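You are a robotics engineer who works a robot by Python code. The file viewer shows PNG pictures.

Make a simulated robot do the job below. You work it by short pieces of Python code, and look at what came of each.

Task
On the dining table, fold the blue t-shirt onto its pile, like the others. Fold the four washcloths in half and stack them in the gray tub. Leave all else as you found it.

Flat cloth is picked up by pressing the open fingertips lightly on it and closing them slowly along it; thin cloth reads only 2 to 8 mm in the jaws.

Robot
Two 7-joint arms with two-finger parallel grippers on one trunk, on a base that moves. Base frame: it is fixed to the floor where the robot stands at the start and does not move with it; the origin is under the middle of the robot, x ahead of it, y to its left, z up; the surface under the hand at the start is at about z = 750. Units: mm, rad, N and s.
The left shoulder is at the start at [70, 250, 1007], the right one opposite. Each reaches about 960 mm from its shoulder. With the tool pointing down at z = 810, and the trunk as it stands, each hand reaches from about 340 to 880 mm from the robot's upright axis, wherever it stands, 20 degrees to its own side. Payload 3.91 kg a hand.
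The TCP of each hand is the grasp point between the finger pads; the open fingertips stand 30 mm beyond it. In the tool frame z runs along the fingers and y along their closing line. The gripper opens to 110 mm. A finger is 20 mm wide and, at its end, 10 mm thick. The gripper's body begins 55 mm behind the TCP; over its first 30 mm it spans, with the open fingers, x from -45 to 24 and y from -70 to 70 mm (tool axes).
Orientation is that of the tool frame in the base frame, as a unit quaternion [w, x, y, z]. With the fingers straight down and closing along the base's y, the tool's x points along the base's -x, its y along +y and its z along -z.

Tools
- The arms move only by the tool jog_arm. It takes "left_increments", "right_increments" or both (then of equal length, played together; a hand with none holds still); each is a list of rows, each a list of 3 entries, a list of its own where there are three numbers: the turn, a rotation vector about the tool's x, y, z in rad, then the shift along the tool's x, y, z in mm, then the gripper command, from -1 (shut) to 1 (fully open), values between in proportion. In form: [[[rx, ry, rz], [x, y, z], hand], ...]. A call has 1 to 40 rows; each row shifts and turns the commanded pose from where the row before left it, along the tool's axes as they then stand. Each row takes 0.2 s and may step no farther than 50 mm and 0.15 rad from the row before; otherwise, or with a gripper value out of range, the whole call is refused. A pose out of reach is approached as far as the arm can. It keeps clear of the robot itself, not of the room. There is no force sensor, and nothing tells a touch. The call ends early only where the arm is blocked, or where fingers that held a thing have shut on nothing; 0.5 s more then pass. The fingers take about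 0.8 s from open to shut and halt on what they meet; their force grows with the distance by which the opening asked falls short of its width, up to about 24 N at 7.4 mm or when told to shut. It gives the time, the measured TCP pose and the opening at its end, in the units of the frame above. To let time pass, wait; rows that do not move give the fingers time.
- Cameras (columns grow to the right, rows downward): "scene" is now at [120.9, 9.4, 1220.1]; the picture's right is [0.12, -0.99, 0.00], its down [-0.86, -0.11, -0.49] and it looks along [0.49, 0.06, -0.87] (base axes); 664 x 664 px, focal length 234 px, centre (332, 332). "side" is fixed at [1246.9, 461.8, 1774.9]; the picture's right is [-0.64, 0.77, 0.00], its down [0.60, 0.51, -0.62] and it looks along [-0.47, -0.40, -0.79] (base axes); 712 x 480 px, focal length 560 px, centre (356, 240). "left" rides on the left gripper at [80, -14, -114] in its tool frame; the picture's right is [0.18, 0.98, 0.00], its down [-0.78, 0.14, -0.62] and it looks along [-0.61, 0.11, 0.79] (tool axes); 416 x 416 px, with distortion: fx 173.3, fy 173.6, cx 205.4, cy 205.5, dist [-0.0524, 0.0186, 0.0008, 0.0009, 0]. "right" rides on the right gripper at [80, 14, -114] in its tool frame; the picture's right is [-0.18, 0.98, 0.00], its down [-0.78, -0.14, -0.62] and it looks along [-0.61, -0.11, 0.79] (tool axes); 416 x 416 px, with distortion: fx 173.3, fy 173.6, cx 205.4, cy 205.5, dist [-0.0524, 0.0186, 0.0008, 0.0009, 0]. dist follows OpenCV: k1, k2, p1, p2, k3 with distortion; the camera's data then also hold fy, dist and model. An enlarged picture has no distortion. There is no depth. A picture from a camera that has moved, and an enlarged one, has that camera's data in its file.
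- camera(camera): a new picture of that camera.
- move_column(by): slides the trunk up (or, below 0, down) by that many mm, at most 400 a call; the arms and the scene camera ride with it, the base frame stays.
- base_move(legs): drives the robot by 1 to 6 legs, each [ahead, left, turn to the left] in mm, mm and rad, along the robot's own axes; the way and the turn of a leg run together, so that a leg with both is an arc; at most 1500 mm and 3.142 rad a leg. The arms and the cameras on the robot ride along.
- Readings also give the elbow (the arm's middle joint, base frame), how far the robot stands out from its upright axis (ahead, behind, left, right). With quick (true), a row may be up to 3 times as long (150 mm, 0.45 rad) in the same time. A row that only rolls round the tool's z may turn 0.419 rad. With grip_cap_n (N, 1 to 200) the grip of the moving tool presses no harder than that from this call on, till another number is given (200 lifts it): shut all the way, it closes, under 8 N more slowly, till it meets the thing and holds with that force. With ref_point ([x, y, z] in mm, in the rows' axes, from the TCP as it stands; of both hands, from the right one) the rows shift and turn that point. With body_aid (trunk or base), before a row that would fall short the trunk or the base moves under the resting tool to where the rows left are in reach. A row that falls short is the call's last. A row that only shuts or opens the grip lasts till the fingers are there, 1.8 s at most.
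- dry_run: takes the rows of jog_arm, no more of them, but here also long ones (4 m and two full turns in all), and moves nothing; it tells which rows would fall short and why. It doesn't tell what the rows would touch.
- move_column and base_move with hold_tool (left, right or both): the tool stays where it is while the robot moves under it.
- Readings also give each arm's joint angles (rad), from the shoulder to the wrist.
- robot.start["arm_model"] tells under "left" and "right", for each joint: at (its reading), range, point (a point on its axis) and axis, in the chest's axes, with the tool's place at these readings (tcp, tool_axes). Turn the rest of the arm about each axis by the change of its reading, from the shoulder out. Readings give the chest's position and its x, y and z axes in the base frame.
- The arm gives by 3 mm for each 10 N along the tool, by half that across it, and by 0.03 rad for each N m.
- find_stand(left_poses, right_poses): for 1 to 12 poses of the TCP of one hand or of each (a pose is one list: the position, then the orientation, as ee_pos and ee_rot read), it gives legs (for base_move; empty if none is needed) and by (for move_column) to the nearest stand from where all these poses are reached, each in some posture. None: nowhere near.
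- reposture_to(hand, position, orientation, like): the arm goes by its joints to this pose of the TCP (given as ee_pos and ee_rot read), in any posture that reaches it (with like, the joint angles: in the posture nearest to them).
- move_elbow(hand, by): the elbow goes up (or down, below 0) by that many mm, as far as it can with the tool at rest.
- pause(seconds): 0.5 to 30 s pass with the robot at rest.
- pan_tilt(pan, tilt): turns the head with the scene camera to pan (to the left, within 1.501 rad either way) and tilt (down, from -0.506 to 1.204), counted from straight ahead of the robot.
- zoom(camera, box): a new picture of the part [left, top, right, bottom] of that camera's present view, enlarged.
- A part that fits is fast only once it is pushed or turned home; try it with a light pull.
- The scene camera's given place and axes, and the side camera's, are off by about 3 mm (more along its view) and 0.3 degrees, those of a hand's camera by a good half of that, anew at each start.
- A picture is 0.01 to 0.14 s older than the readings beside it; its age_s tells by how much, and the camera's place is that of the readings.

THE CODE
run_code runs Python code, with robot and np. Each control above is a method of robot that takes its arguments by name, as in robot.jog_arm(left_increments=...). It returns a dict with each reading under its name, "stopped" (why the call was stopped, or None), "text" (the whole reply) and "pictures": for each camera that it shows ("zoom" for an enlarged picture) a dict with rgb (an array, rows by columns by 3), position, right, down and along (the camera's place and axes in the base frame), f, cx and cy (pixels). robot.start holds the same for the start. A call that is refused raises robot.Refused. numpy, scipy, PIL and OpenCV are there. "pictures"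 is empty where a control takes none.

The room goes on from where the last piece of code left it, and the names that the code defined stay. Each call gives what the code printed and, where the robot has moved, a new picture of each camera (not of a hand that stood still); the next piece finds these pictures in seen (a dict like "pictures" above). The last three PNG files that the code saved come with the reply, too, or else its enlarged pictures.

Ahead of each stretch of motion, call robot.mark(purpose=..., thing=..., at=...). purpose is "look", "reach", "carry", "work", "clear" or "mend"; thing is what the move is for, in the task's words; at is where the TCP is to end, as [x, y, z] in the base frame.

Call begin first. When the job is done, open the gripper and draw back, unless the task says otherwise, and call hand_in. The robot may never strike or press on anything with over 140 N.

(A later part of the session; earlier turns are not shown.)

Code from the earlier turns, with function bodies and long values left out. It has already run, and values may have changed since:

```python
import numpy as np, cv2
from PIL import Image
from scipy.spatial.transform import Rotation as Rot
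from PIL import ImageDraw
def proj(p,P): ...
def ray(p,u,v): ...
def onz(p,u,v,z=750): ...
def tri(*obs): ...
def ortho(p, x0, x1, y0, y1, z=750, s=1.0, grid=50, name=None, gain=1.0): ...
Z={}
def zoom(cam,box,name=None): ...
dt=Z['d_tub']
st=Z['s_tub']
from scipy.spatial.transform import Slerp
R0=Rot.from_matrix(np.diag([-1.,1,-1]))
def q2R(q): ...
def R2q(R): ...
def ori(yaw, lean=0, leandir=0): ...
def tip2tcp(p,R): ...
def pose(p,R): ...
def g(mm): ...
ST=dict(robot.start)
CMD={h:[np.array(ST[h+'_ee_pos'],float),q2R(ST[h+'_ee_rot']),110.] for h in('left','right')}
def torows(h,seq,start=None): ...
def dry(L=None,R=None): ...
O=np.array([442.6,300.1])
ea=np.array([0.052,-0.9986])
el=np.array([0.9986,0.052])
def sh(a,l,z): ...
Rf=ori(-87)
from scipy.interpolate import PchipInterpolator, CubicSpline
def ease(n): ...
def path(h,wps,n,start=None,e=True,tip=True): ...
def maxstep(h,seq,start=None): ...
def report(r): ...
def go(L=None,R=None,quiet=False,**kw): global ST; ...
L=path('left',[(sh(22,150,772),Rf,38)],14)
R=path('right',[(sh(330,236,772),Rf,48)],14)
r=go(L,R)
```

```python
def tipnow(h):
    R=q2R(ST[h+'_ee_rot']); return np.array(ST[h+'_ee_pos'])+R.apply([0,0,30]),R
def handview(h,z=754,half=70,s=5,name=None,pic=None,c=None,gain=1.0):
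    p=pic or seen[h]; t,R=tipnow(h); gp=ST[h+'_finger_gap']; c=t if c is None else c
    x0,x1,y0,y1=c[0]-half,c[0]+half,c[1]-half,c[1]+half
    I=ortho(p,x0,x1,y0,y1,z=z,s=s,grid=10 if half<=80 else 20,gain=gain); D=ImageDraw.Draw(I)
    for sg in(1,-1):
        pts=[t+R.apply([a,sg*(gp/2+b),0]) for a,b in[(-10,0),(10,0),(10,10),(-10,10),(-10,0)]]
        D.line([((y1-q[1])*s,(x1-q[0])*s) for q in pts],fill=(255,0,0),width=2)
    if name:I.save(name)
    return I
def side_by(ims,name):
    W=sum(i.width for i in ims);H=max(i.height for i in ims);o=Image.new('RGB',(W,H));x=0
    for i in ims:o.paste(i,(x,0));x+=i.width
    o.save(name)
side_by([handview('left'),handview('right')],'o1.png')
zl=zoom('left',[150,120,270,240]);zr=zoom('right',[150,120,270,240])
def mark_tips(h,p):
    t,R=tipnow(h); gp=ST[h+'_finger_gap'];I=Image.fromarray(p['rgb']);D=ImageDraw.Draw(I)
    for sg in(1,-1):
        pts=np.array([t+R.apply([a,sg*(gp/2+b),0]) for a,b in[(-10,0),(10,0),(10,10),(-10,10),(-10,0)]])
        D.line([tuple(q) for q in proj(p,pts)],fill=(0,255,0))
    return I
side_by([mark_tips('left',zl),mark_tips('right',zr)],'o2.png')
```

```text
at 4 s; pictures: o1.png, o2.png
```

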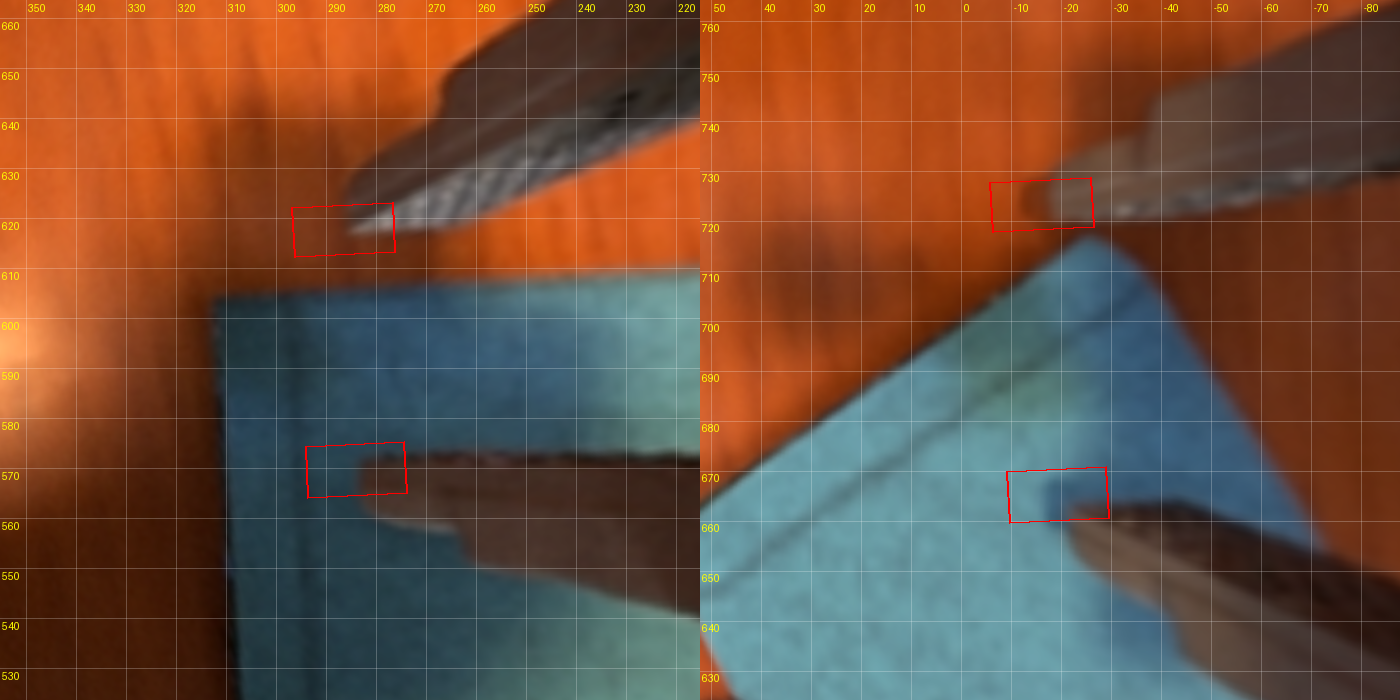

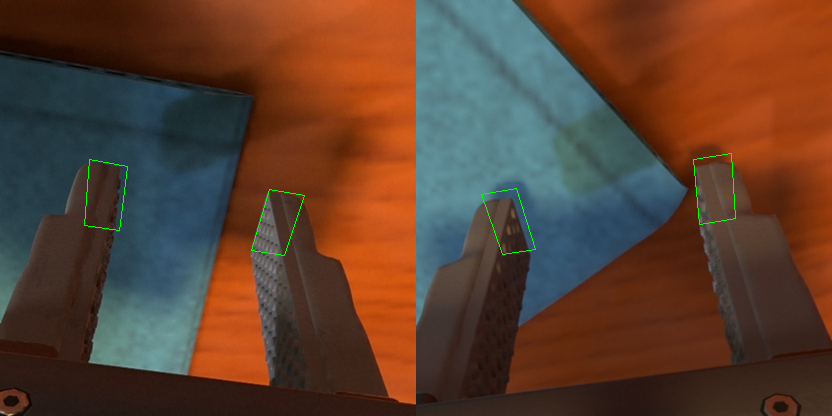

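```python
def sync(*hs):
    for h in hs or ('left','right'):
        CMD[h][0]=np.array(ST[h+'_ee_pos'],float); CMD[h][1]=q2R(ST[h+'_ee_rot'])
sync()
pL=np.array([589.5,288,749.]);pR=np.array([692,-24,749.])
robot.mark(purpose='reach',thing='blue t-shirt',at=[692,-24,779])
r=go(path('left',[(pL,Rf,38)],4),path('right',[(pR,Rf,48)],4))
zl=zoom('left',[150,120,270,240]);zr=zoom('right',[150,120,270,240])
zd=zoom('side',[320,220,520,330])
side_by([Image.fromarray(zl['rgb']),Image.fromarray(zr['rgb'])],'o2.png');Image.fromarray(zd['rgb']).save('o3.png')
```

```text
left tip [589.3 288.  750.7] err [-0.2  0.   1.7] roterr [-0.1 -0.1  0.1] gap 37.8 q [1.803, 0.878, -1.972, 1.775, 1.67, -1.321, -0.661] elb [333.7, 546.0, 1061.1]
right tip [692.1 -24.4 749.9] err [ 0.  -0.4  0.9] roterr [ 0.  -0.2  0.1] gap 48.0 q [1.501, 0.227, -1.546, 1.203, -1.642, 1.548, -0.649] elb [462.9, -320.1, 979.9]
t 5.2 stopped None base [-1.3, -1.0, 0.001] chest [4.3, 0.7, 1006.7]
at 5 s; pictures: scene, right, left, side, o2.png, o3.png
```

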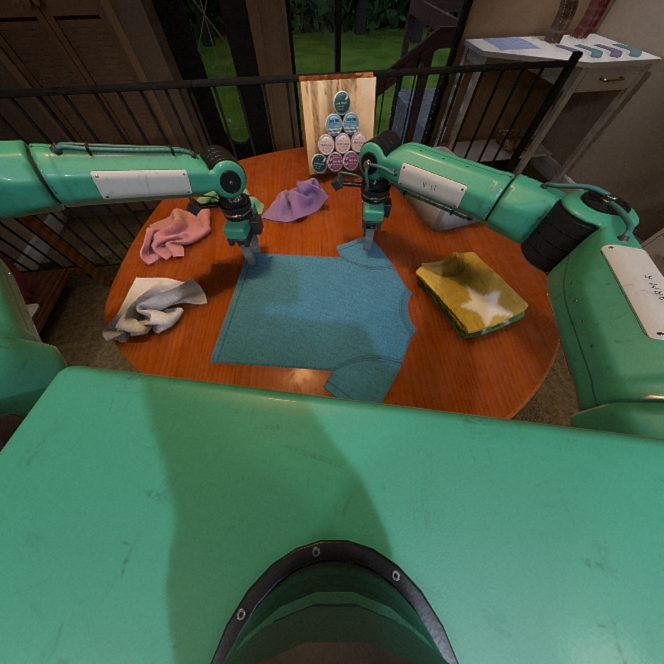

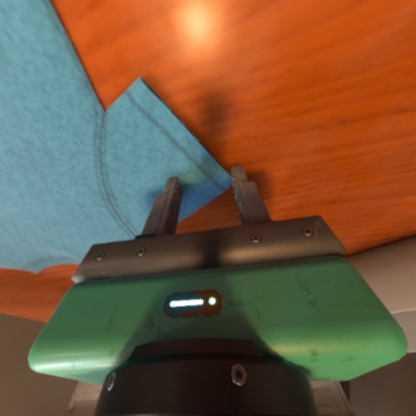

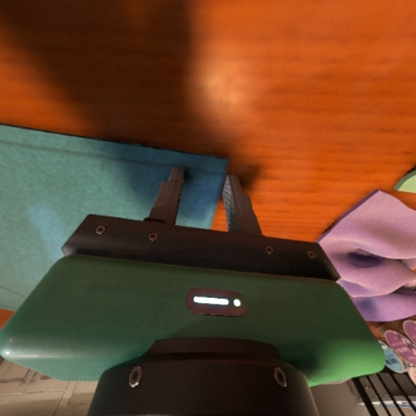

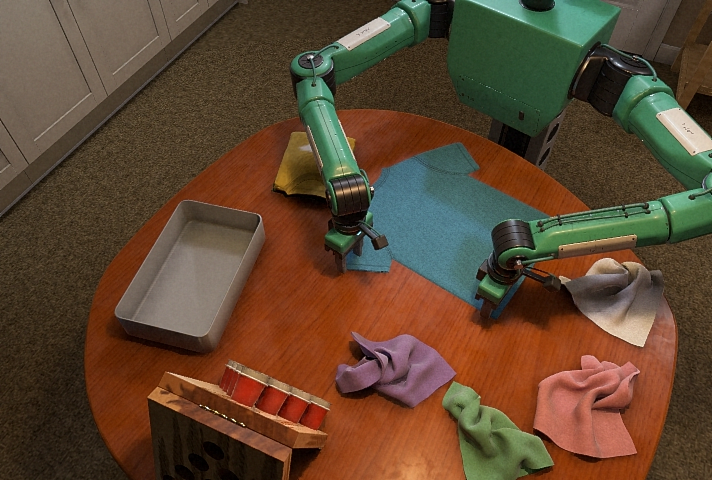

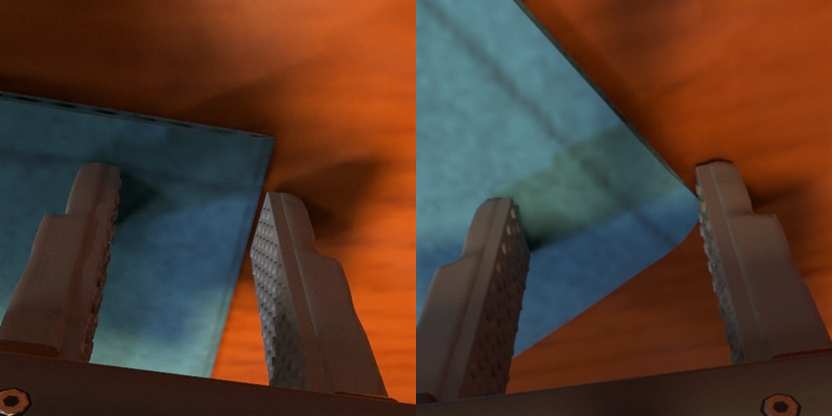

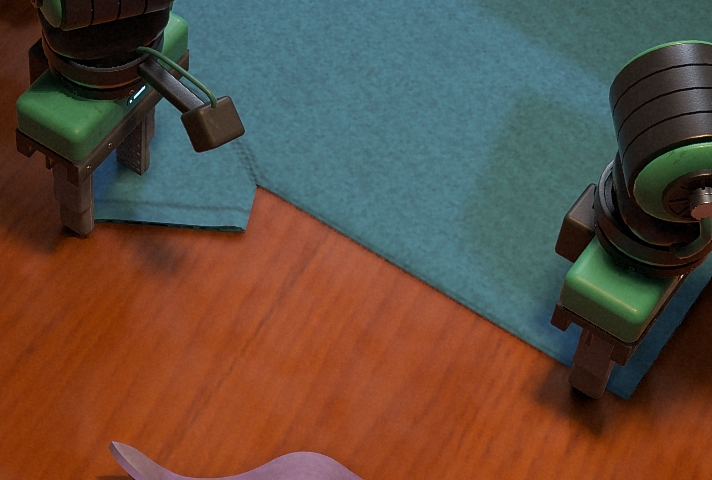

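```python
def pinch(h,d,n=7,gend=8,dz=0,frac=1.0):
    # close while the tool shifts along d (unit, toward the finger that is to stay still)
    p,R,G=CMD[h]; d=np.r_[d,0] if len(d)==2 else np.asarray(d); seq=[]
    for i in range(1,n+1):
        gi=G+(gend-G)*i/n
        seq.append((p+frac*d*(G-gi)/2+[0,0,dz],R,gi))
    seq+= [(seq[-1][0],R,0)]
    return seq
robot.mark(purpose='work',thing='blue t-shirt',at=[672,-25,779])
r=go(pinch('left',-el,dz=-0.3),pinch('right',-el,dz=-0.8))
def closeups(box=[140,110,280,250],sidebox=None,scenebox=None):
    zl=zoom('left',box);zr=zoom('right',box)
    side_by([Image.fromarray(zl['rgb']),Image.fromarray(zr['rgb'])],'o1.png')
    if sidebox: Z['d']=zoom('side',sidebox); Image.fromarray(Z['d']['rgb']).save('o2.png')
    if scenebox: Z['s']=zoom('scene',scenebox); Image.fromarray(Z['s']['rgb']).save('o3.png')
closeups(sidebox=[320,220,520,330])
```

```text
left tip [574.9 287.  750.6] err [ 0.4 -0.1  1.9] roterr [-0.2  0.1  0.2] gap 7.8 q [1.806, 0.901, -1.97, 1.824, 1.662, -1.325, -0.63] elb [328.2, 552.0, 1060.9]
right tip [672.  -25.4 749.9] err [-0.  -0.4  1.7] roterr [-0.1  0.1  0.2] gap 4.0 q [1.499, 0.258, -1.548, 1.288, -1.641, 1.555, -0.595] elb [461.1, -333.0, 979.8]
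t 12.0 stopped None base [-1.3, -1.0, 0.001] chest [4.1, 0.9, 1006.6]
at 12 s; pictures: scene, right, left, side, o1.png, o2.png
```

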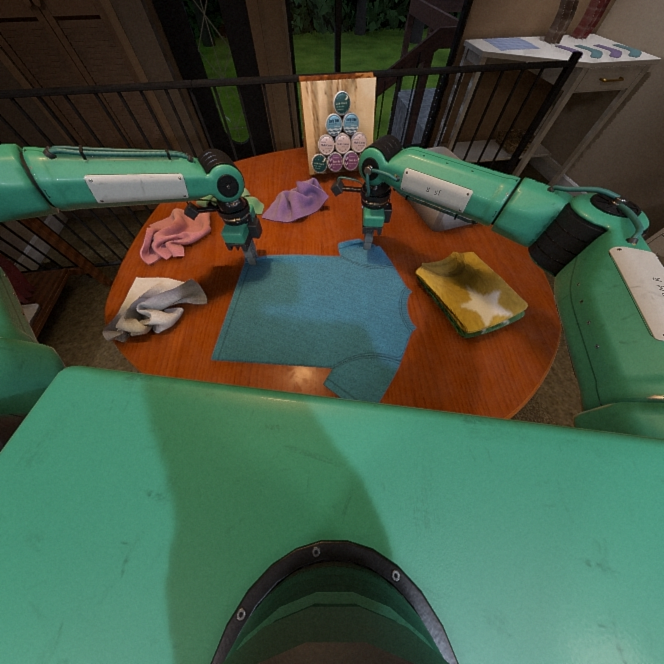

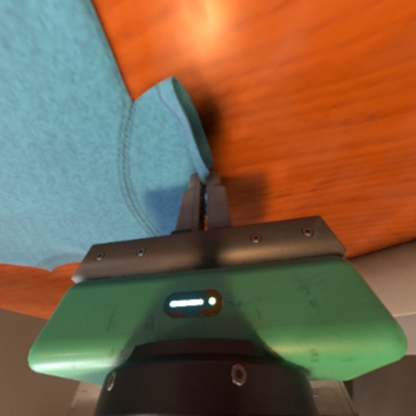

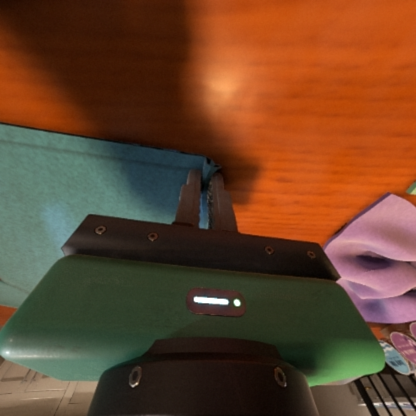

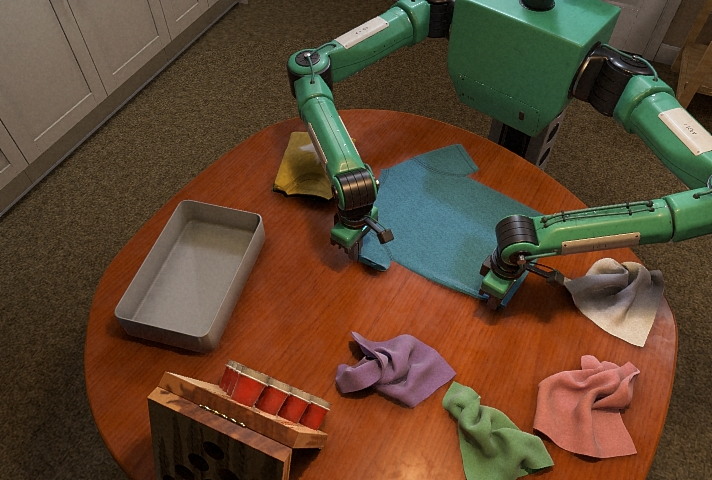

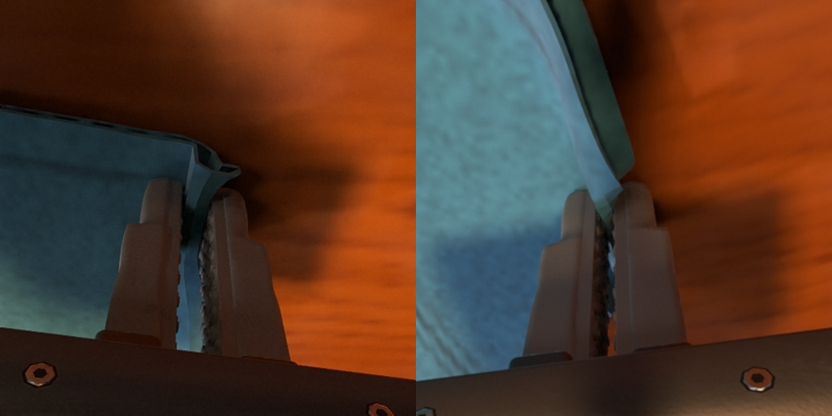

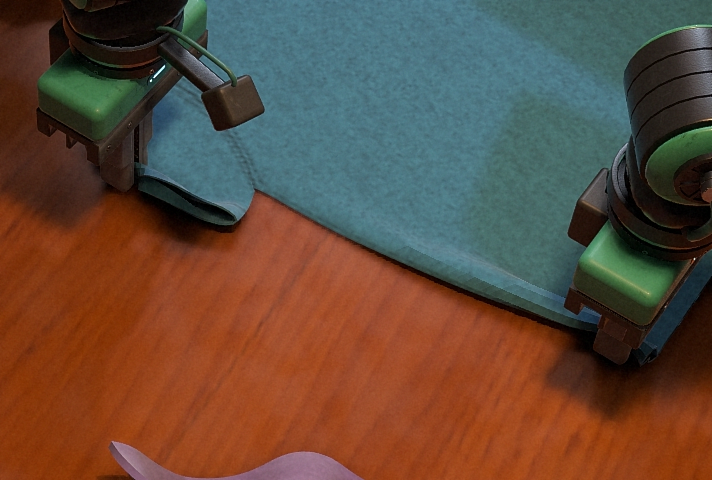

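```python
def shview(pic,z=754,a0=-60,a1=500,l0=-280,l1=280,s=1.8,gain=1.3,name=None,lines=(-88,0,88)):
    ls=np.arange(l1,l0,-1/s); as_=np.arange(a0,a1,1/s)
    Lg,Ag=np.meshgrid(ls,as_,indexing='ij')
    P=O+Ag[...,None]*ea+Lg[...,None]*el
    uv=proj(pic,np.concatenate([P,np.full(P.shape[:2]+(1,),z)],-1)).astype(np.float32)
    im=cv2.remap(np.ascontiguousarray(pic['rgb']),uv[...,0]-.5,uv[...,1]-.5,cv2.INTER_CUBIC)
    I=Image.fromarray(np.clip(im*gain,0,255).astype(np.uint8));D=ImageDraw.Draw(I,'RGBA')
    for l in range(-300,301,50):
        D.line([(0,(l1-l)*s),(I.width,(l1-l)*s)],fill=(255,255,255,50));D.text((2,(l1-l)*s),str(l),fill=(255,255,0,255))
    for a in range(-50,551,50):
        D.line([((a-a0)*s,0),((a-a0)*s,I.height)],fill=(255,255,255,50));D.text(((a-a0)*s+2,2),str(a),fill=(255,255,0,255))
    for l in lines: D.line([(0,(l1-l)*s),(I.width,(l1-l)*s)],fill=(255,0,0,130))
    if name:I.save(name)
    return I
def toshirt(p): d=np.asarray(p)[:2]-O; return np.array([d@ea,d@el]).round(1)
s=zoom('scene',[200,220,430,420])
shview(Z['s_sh'],name='o1.png');shview(s,name='o2.png')
print(toshirt(tipnow('left')[0]),toshirt(tipnow('right')[0]))
```

```text
[ 20.  131.4] [337.  212.1]
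at 12 s; pictures: o1.png, o2.png
```

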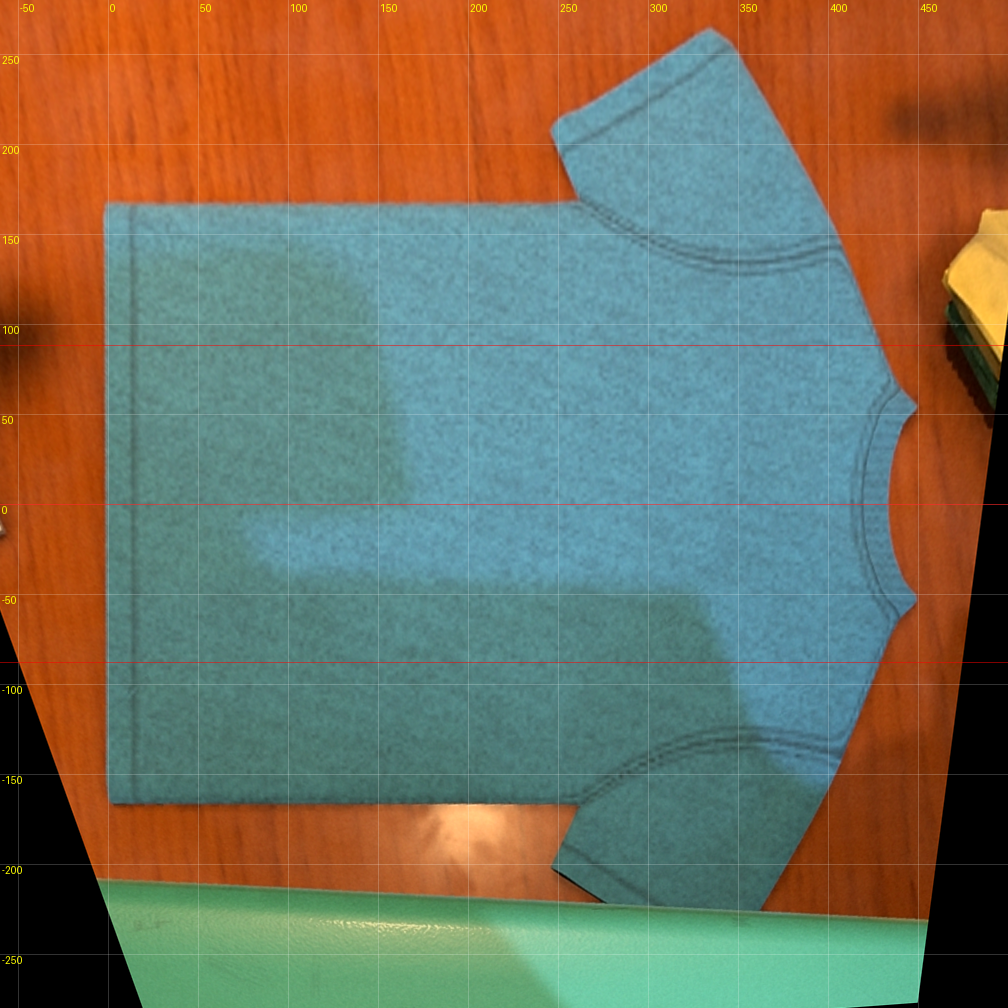

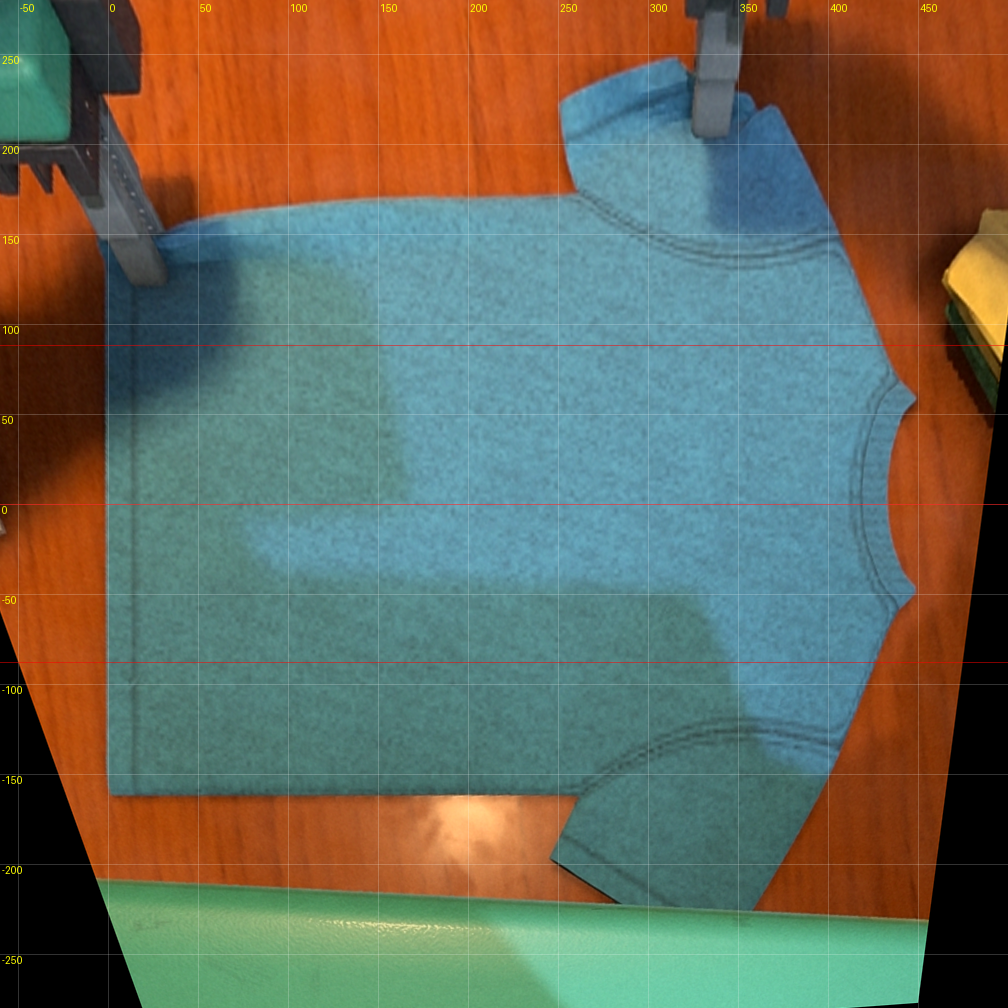

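```python
O=O+5*el
def arc(a,l0,l1,H,z0,z1,t0,t1,n,yaw,lean1,leandir,a1=None):
    seq=[];a1=a if a1 is None else a1
    for t in t0+(t1-t0)*np.arange(1,n+1)/n:
        th=np.pi*t; c=(1-np.cos(th))/2
        R=ori(yaw,lean1*min(1,t*1.15),leandir)
        seq.append((tip2tcp(sh(a+(a1-a)*c,l0+(l1-l0)*c,z0+(z1-z0)*c+H*np.sin(th)),R),R,0))
    return seq
aL=(20,126,52,42,750,768);aR=(337,207,-25,100,750,768)
L=arc(*aL,0,0.7,13,-87,35,183);R=arc(*aR,0,0.7,13,-87,35,183)
print(maxstep('left',L),maxstep('right',R));dry(L,R)
robot.mark(purpose='work',thing='blue t-shirt',at=[float(v) for v in tip2tcp(sh(337,-25,768),ori(-87,35,183))])
r=go(L,R)
closeups(box=[100,60,320,280],sidebox=[320,160,560,330],scenebox=[200,220,430,420])
```

```text
(np.float64(8.659439861132277), np.float64(0.03782665513456952)) (np.float64(20.780291617160874), np.float64(0.03782665513456952))
every row is in reach
left tip [516.  284.2 797.9] err [ 0.1  0.3 -0.4] roterr [ 0.1 -0.2  0.2] gap 3.1 q [1.923, 1.129, -2.014, 2.335, 1.098, -1.243, -0.215] elb [248.8, 604.1, 1063.0]
right tip [488.  -35.7 845.4] err [ 0.1 -0.7  0.2] roterr [-0.1  0.   0.2] gap 3.7 q [1.667, 0.456, -1.559, 2.231, -1.958, 1.635, 0.134] elb [436.0, -408.1, 1042.0]
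t 15.1 stopped None base [-1.3, -1.0, 0.001] chest [3.2, 1.1, 1006.0]
at 16 s; pictures: scene, right, left, side, o1.png, o2.png, o3.png
```

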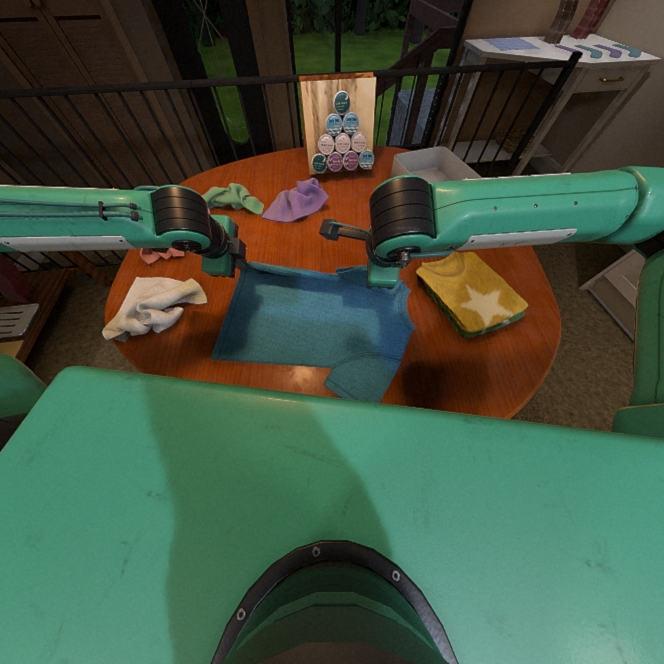

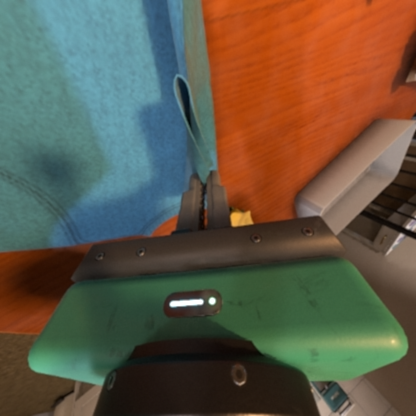

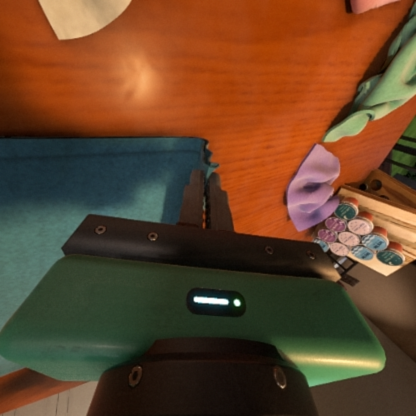

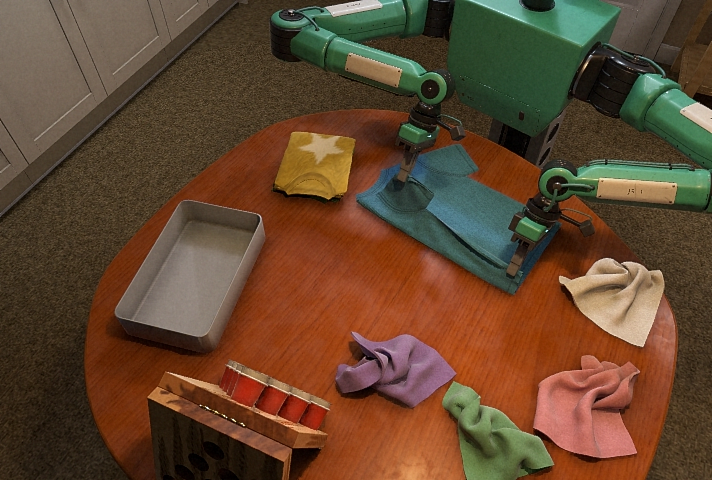

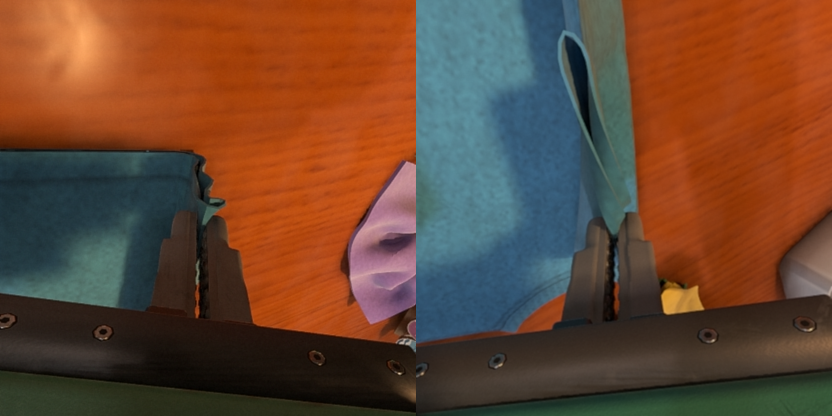

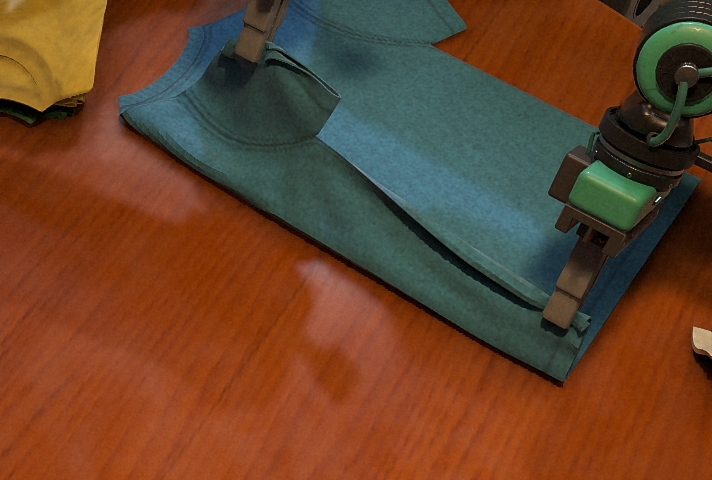

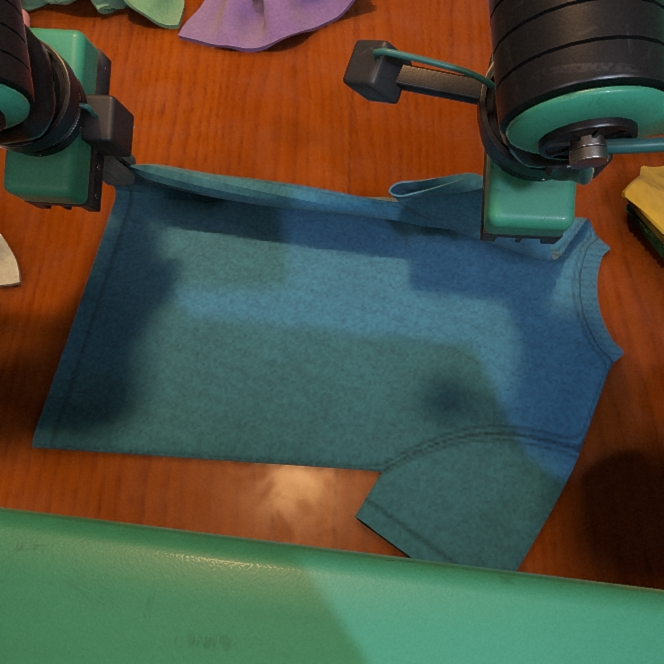

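```python
shview(Z['d'],z=756,l0=-200,l1=200,name='o1.png',gain=1.6)
p=zoom('side',[480,240,560,310])
Image.fromarray((255*(p['rgb']/255.)**0.7).astype(np.uint8)).save('o2.png')
p=zoom('left',[170,120,250,200])
Image.fromarray((255*(p['rgb']/255.)**0.6).astype(np.uint8)).resize((800,800),Image.BICUBIC).save('o3.png')
```

```text
at 16 s; pictures: o1.png, o2.png, o3.png
```

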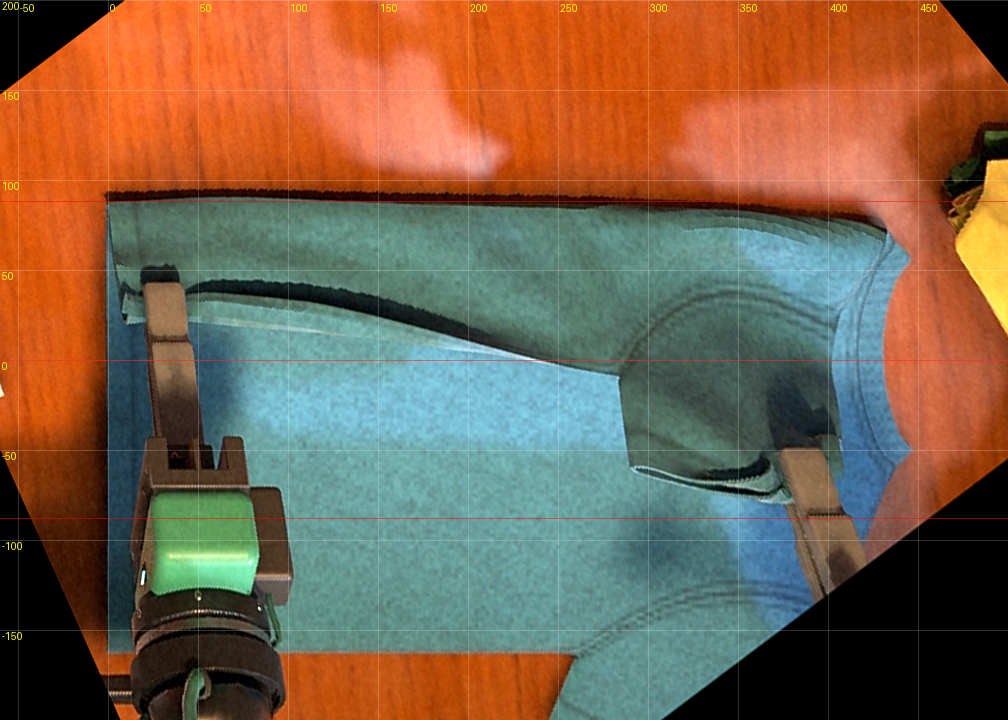

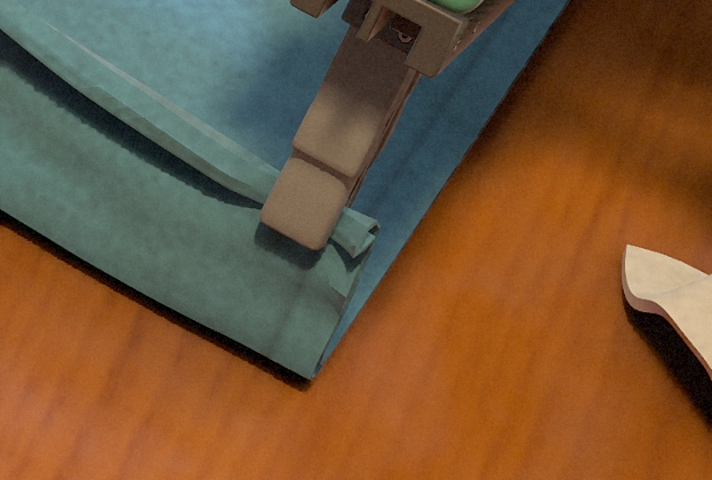

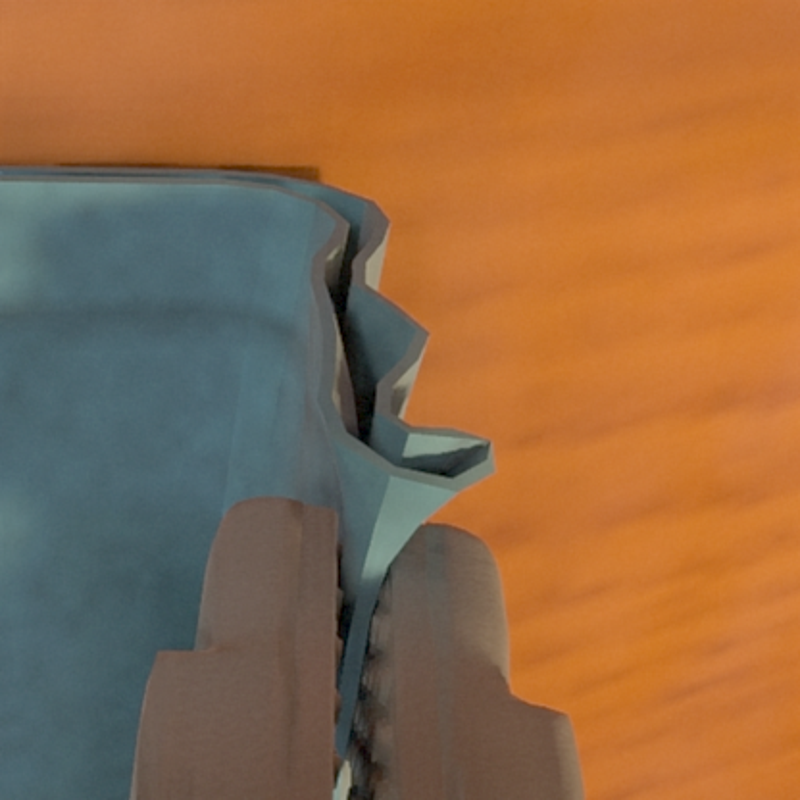

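```python
Rl=ori(-87,35,183)
L=path('left',[(sh(20,54,785),ori(-87,33,183),0),(sh(20,44,764),Rl,0)],7)
R=path('right',[(sh(337,-8,812),ori(-87,33,183),0),(sh(337,-24,766),Rl,0)],7)
dry(L,R)
r=go(L,R)
closeups(box=[100,60,320,280],sidebox=[320,160,560,330])
shview(Z['d'],z=757,l0=-200,l1=200,name='o3.png',gain=1.6)
```

```text
every row is in reach
left tip [491.8 283.4 763.6] err [-0.7  0.6 -0.4] roterr [-0.   0.1  0.2] gap 3.1 q [1.81, 1.171, -2.063, 2.449, 0.787, -1.234, -0.056] elb [239.0, 611.8, 1037.8]
right tip [441.1 -38.  766.4] err [ 0.  -0.7  0.4] roterr [0.1 0.2 0.2] gap 3.7 q [1.538, 0.407, -1.744, 2.386, -2.299, 1.686, 0.363] elb [445.2, -390.1, 990.0]
t 17.6 stopped None base [-1.3, -1.0, 0.001] chest [3.0, 1.1, 1006.0]
at 18 s; pictures: scene, right, left, side, o1.png, o2.png, o3.png
```

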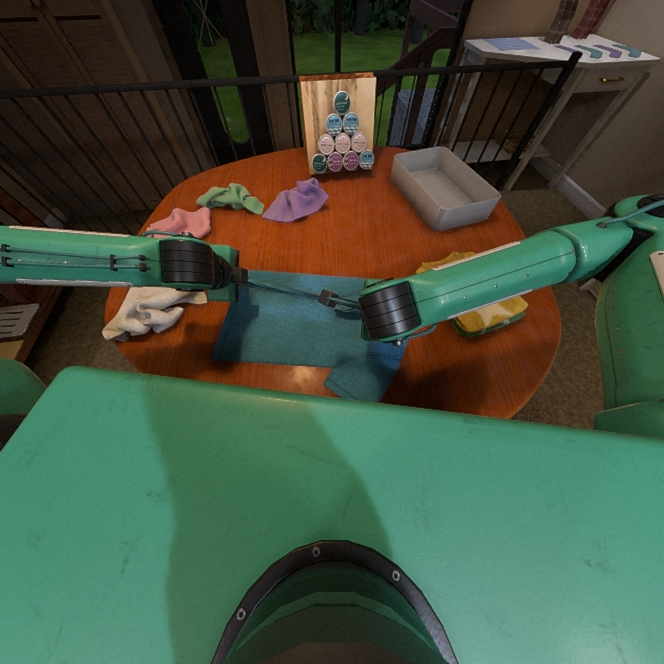

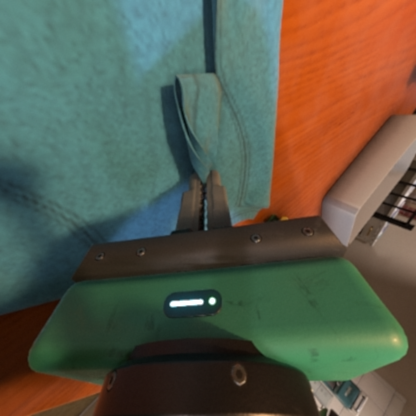

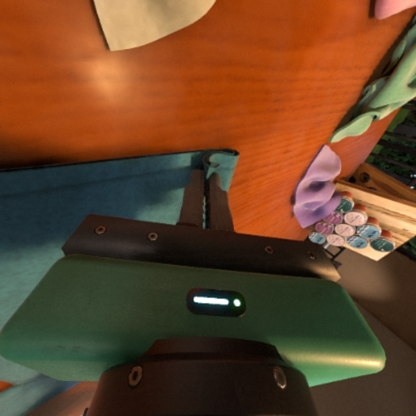

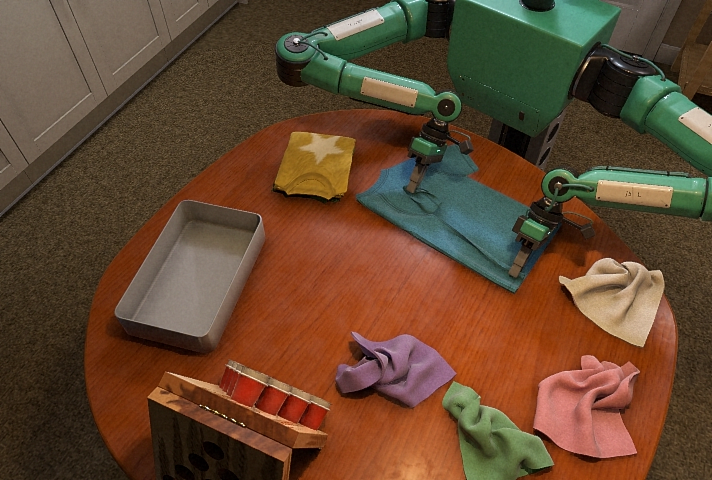

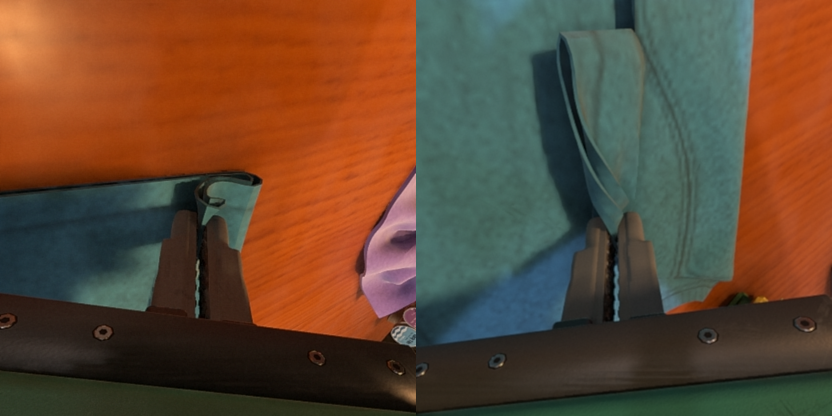

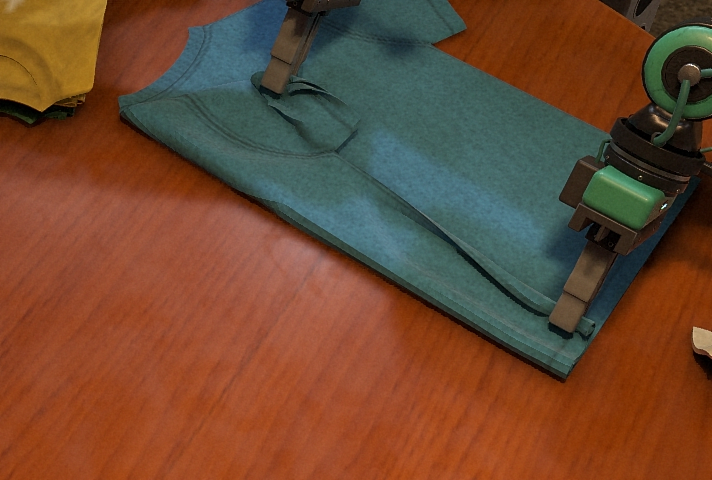

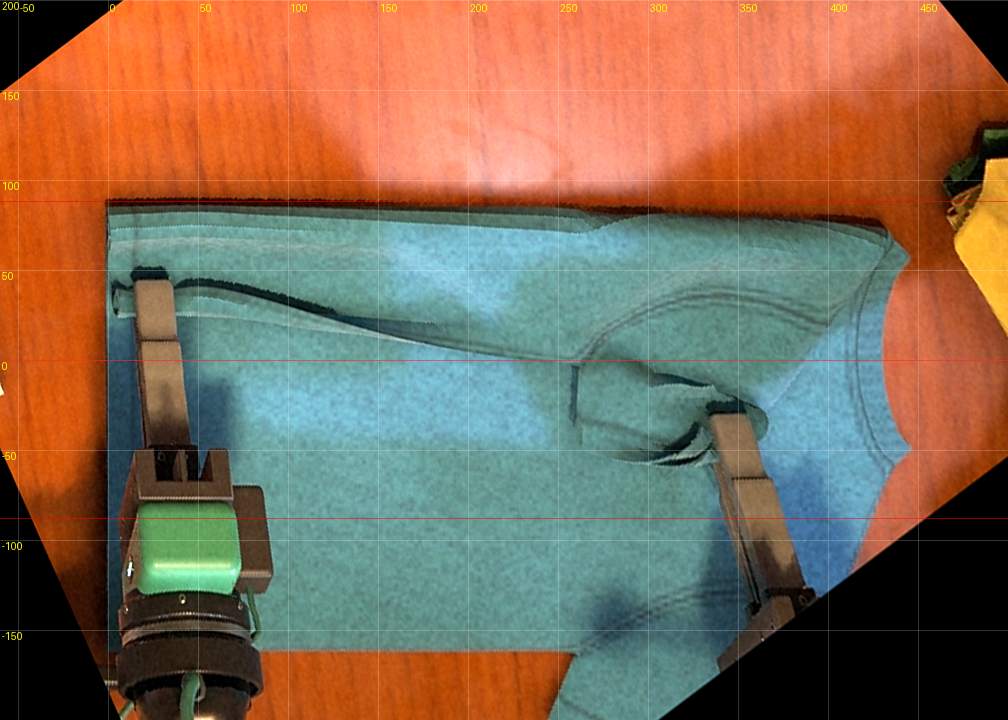

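```python
robot.mark(purpose='clear',thing='blue t-shirt',at=[float(v) for v in tip2tcp(sh(337,-100,810),ori(-87,10,183))])
L=path('left',[(sh(20,42,766),ori(-87,30,183),0,2),(sh(20,40,767),ori(-87,22,183),22,5),(sh(20,0,768),ori(-87,12,183),24,9),(sh(20,-30,805),ori(-87,8,183),30,12)],12,e=False)
R=path('right',[(sh(337,-40,767),ori(-87,30,183),0,2),(sh(337,-44,768),ori(-87,22,183),22,5),(sh(337,-85,770),ori(-87,14,183),24,9),(sh(337,-100,810),ori(-87,10,183),30,12)],12,e=False)
dry(L,R)
r=go(L,R)
closeups(box=[100,60,320,280],sidebox=[320,160,560,330])
shview(Z['d'],z=757,l0=-200,l1=200,name='o3.png',gain=1.6)
```

```text
every row is in reach
left tip [418.  278.9 805.1] err [-0.8  0.1  0.1] roterr [ 0.  -0.2 -0.1] gap 28.5 q [1.986, 1.171, -1.97, 2.407, 1.527, -1.4, -0.3] elb [230.9, 611.1, 1069.0]
right tip [364.8 -41.8 810.1] err [-0.4 -0.5  0.2] roterr [-0.   0.2  0. ] gap 31.0 q [1.578, 0.421, -1.503, 2.372, -1.681, 1.67, 0.318] elb [443.1, -395.1, 1010.8]
t 20.8 stopped None base [-1.3, -1.0, 0.001] chest [3.0, 1.0, 1006.1]
at 21 s; pictures: scene, right, left, side, o1.png, o2.png, o3.png
```

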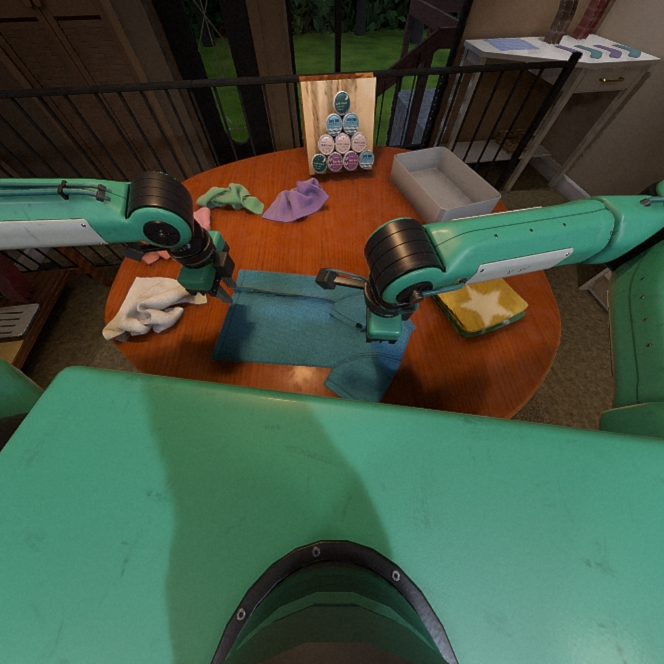

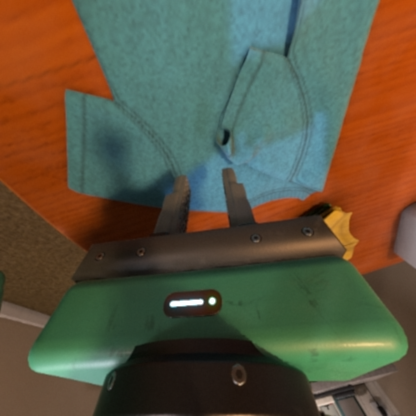

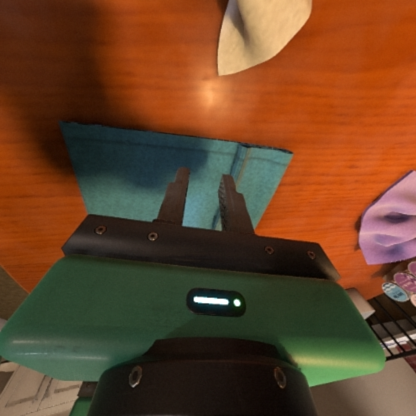

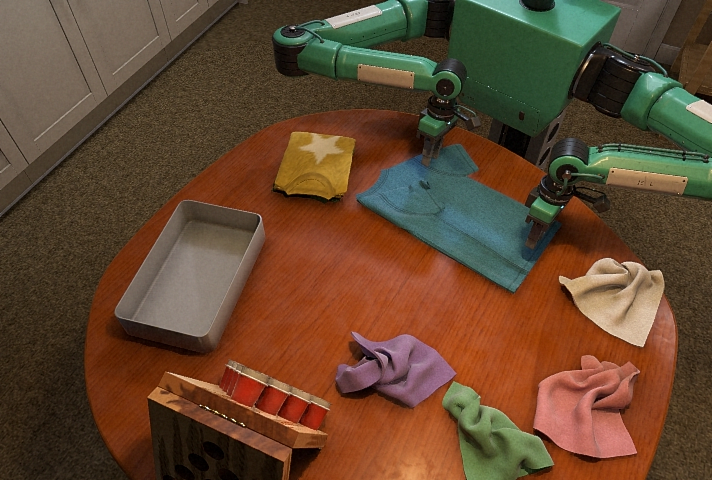

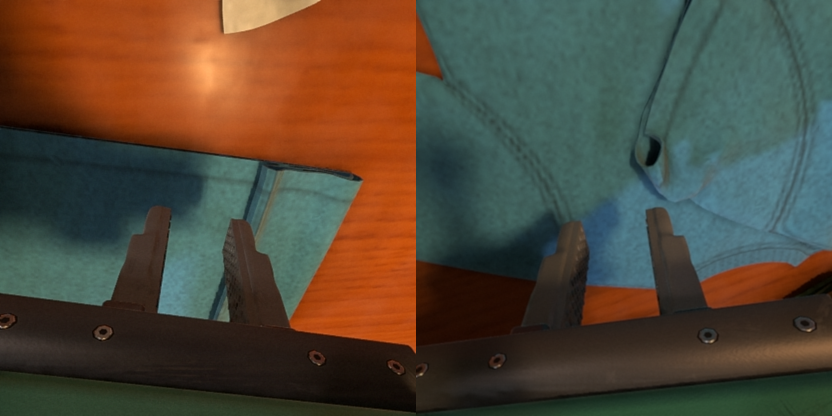

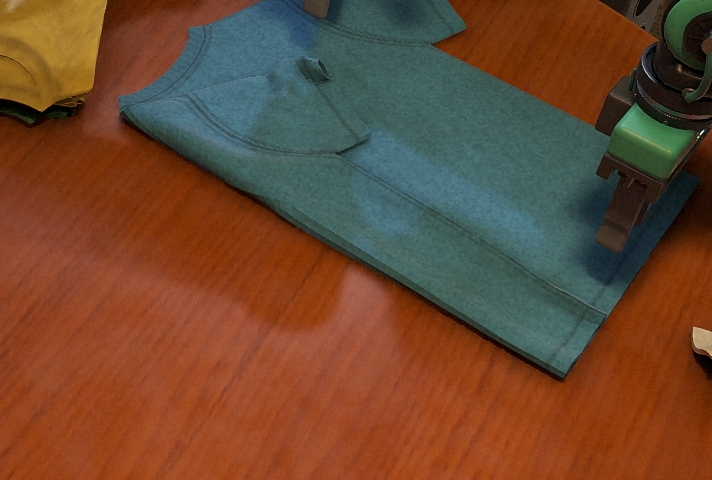

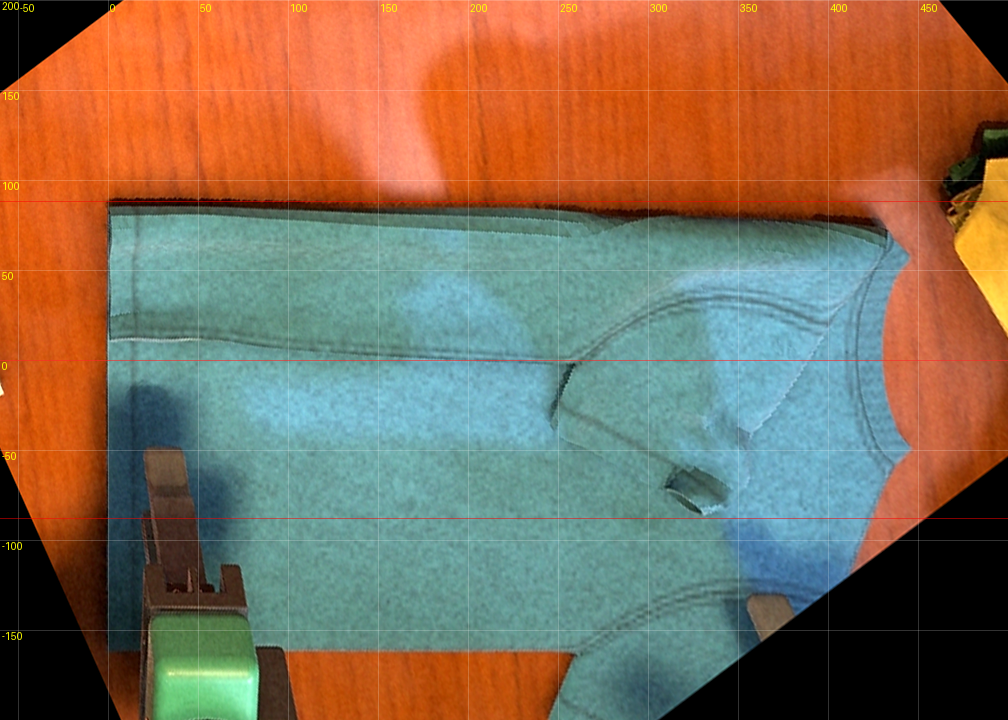

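```python
def base(legs,**kw):
    global ST
    old={h:(CMD[h][0]-np.array(ST[h+'_ee_pos'])) for h in CMD}
    r=robot.base_move(legs=[[float(v) for v in l] for l in legs],**kw); ST=r; sync(); report(r)
    if r['stopped']: print(r['text'])
    return r
robot.mark(purpose='reach',thing='blue t-shirt',at=[float(v) for v in sh(335,-234,780)])
r=base([[-110,0,0]])
L=path('left',[(sh(22,-148,772),Rf,38)],5)
R=path('right',[(sh(335,-234,772),Rf,44)],5)
dry(L,R)
r=go(L,R)
side_by([handview('left',pic=r['pictures']['left']),handview('right',pic=r['pictures']['right'])],'o1.png')
```

```text
left tip [306.6 278.9 805.1] err [0. 0. 0.] roterr [0. 0. 0.] gap 28.5 q [1.986, 1.171, -1.97, 2.409, 1.525, -1.4, -0.3] elb [120.0, 611.0, 1069.0]
right tip [253.8 -41.9 810.5] err [0. 0. 0.] roterr [0. 0. 0.] gap 31.0 q [1.58, 0.422, -1.503, 2.372, -1.681, 1.67, 0.318] elb [333.0, -395.1, 1011.0]
t 22.4 stopped None base [-111.4, -2.7, 0.004] chest [-108.1, 1.0, 1006.3]
every row is in reach
left tip [301.3 270.6 771.4] err [ 0.4  0.  -0.6] roterr [-0.2 -0.  -0.1] gap 36.3 q [1.904, 1.112, -1.993, 2.337, 1.59, -1.381, -0.328] elb [145.0, 601.2, 1062.1]
right tip [231.9 -46.6 771.9] err [ 0.7 -0.2 -0.1] roterr [-0.2  0.2 -0. ] gap 45.0 q [1.484, 0.443, -1.536, 2.34, -1.628, 1.625, 0.272] elb [328.0, -402.9, 975.0]
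t 23.9 stopped None base [-111.2, -2.7, 0.004] chest [-107.3, 1.1, 1006.2]
Traceback (most recent call last):
  File "code18", line 14, in <module>
    side_by([handview('left',pic=r['pictures']['left']),handview('right',pic=r['pictures']['right'])],'o1.png')
                                 ~~~~~~~~~~~~~^^^^^^^^
KeyError: 'left'
at 24 s; pictures: scene, right, left, side
```

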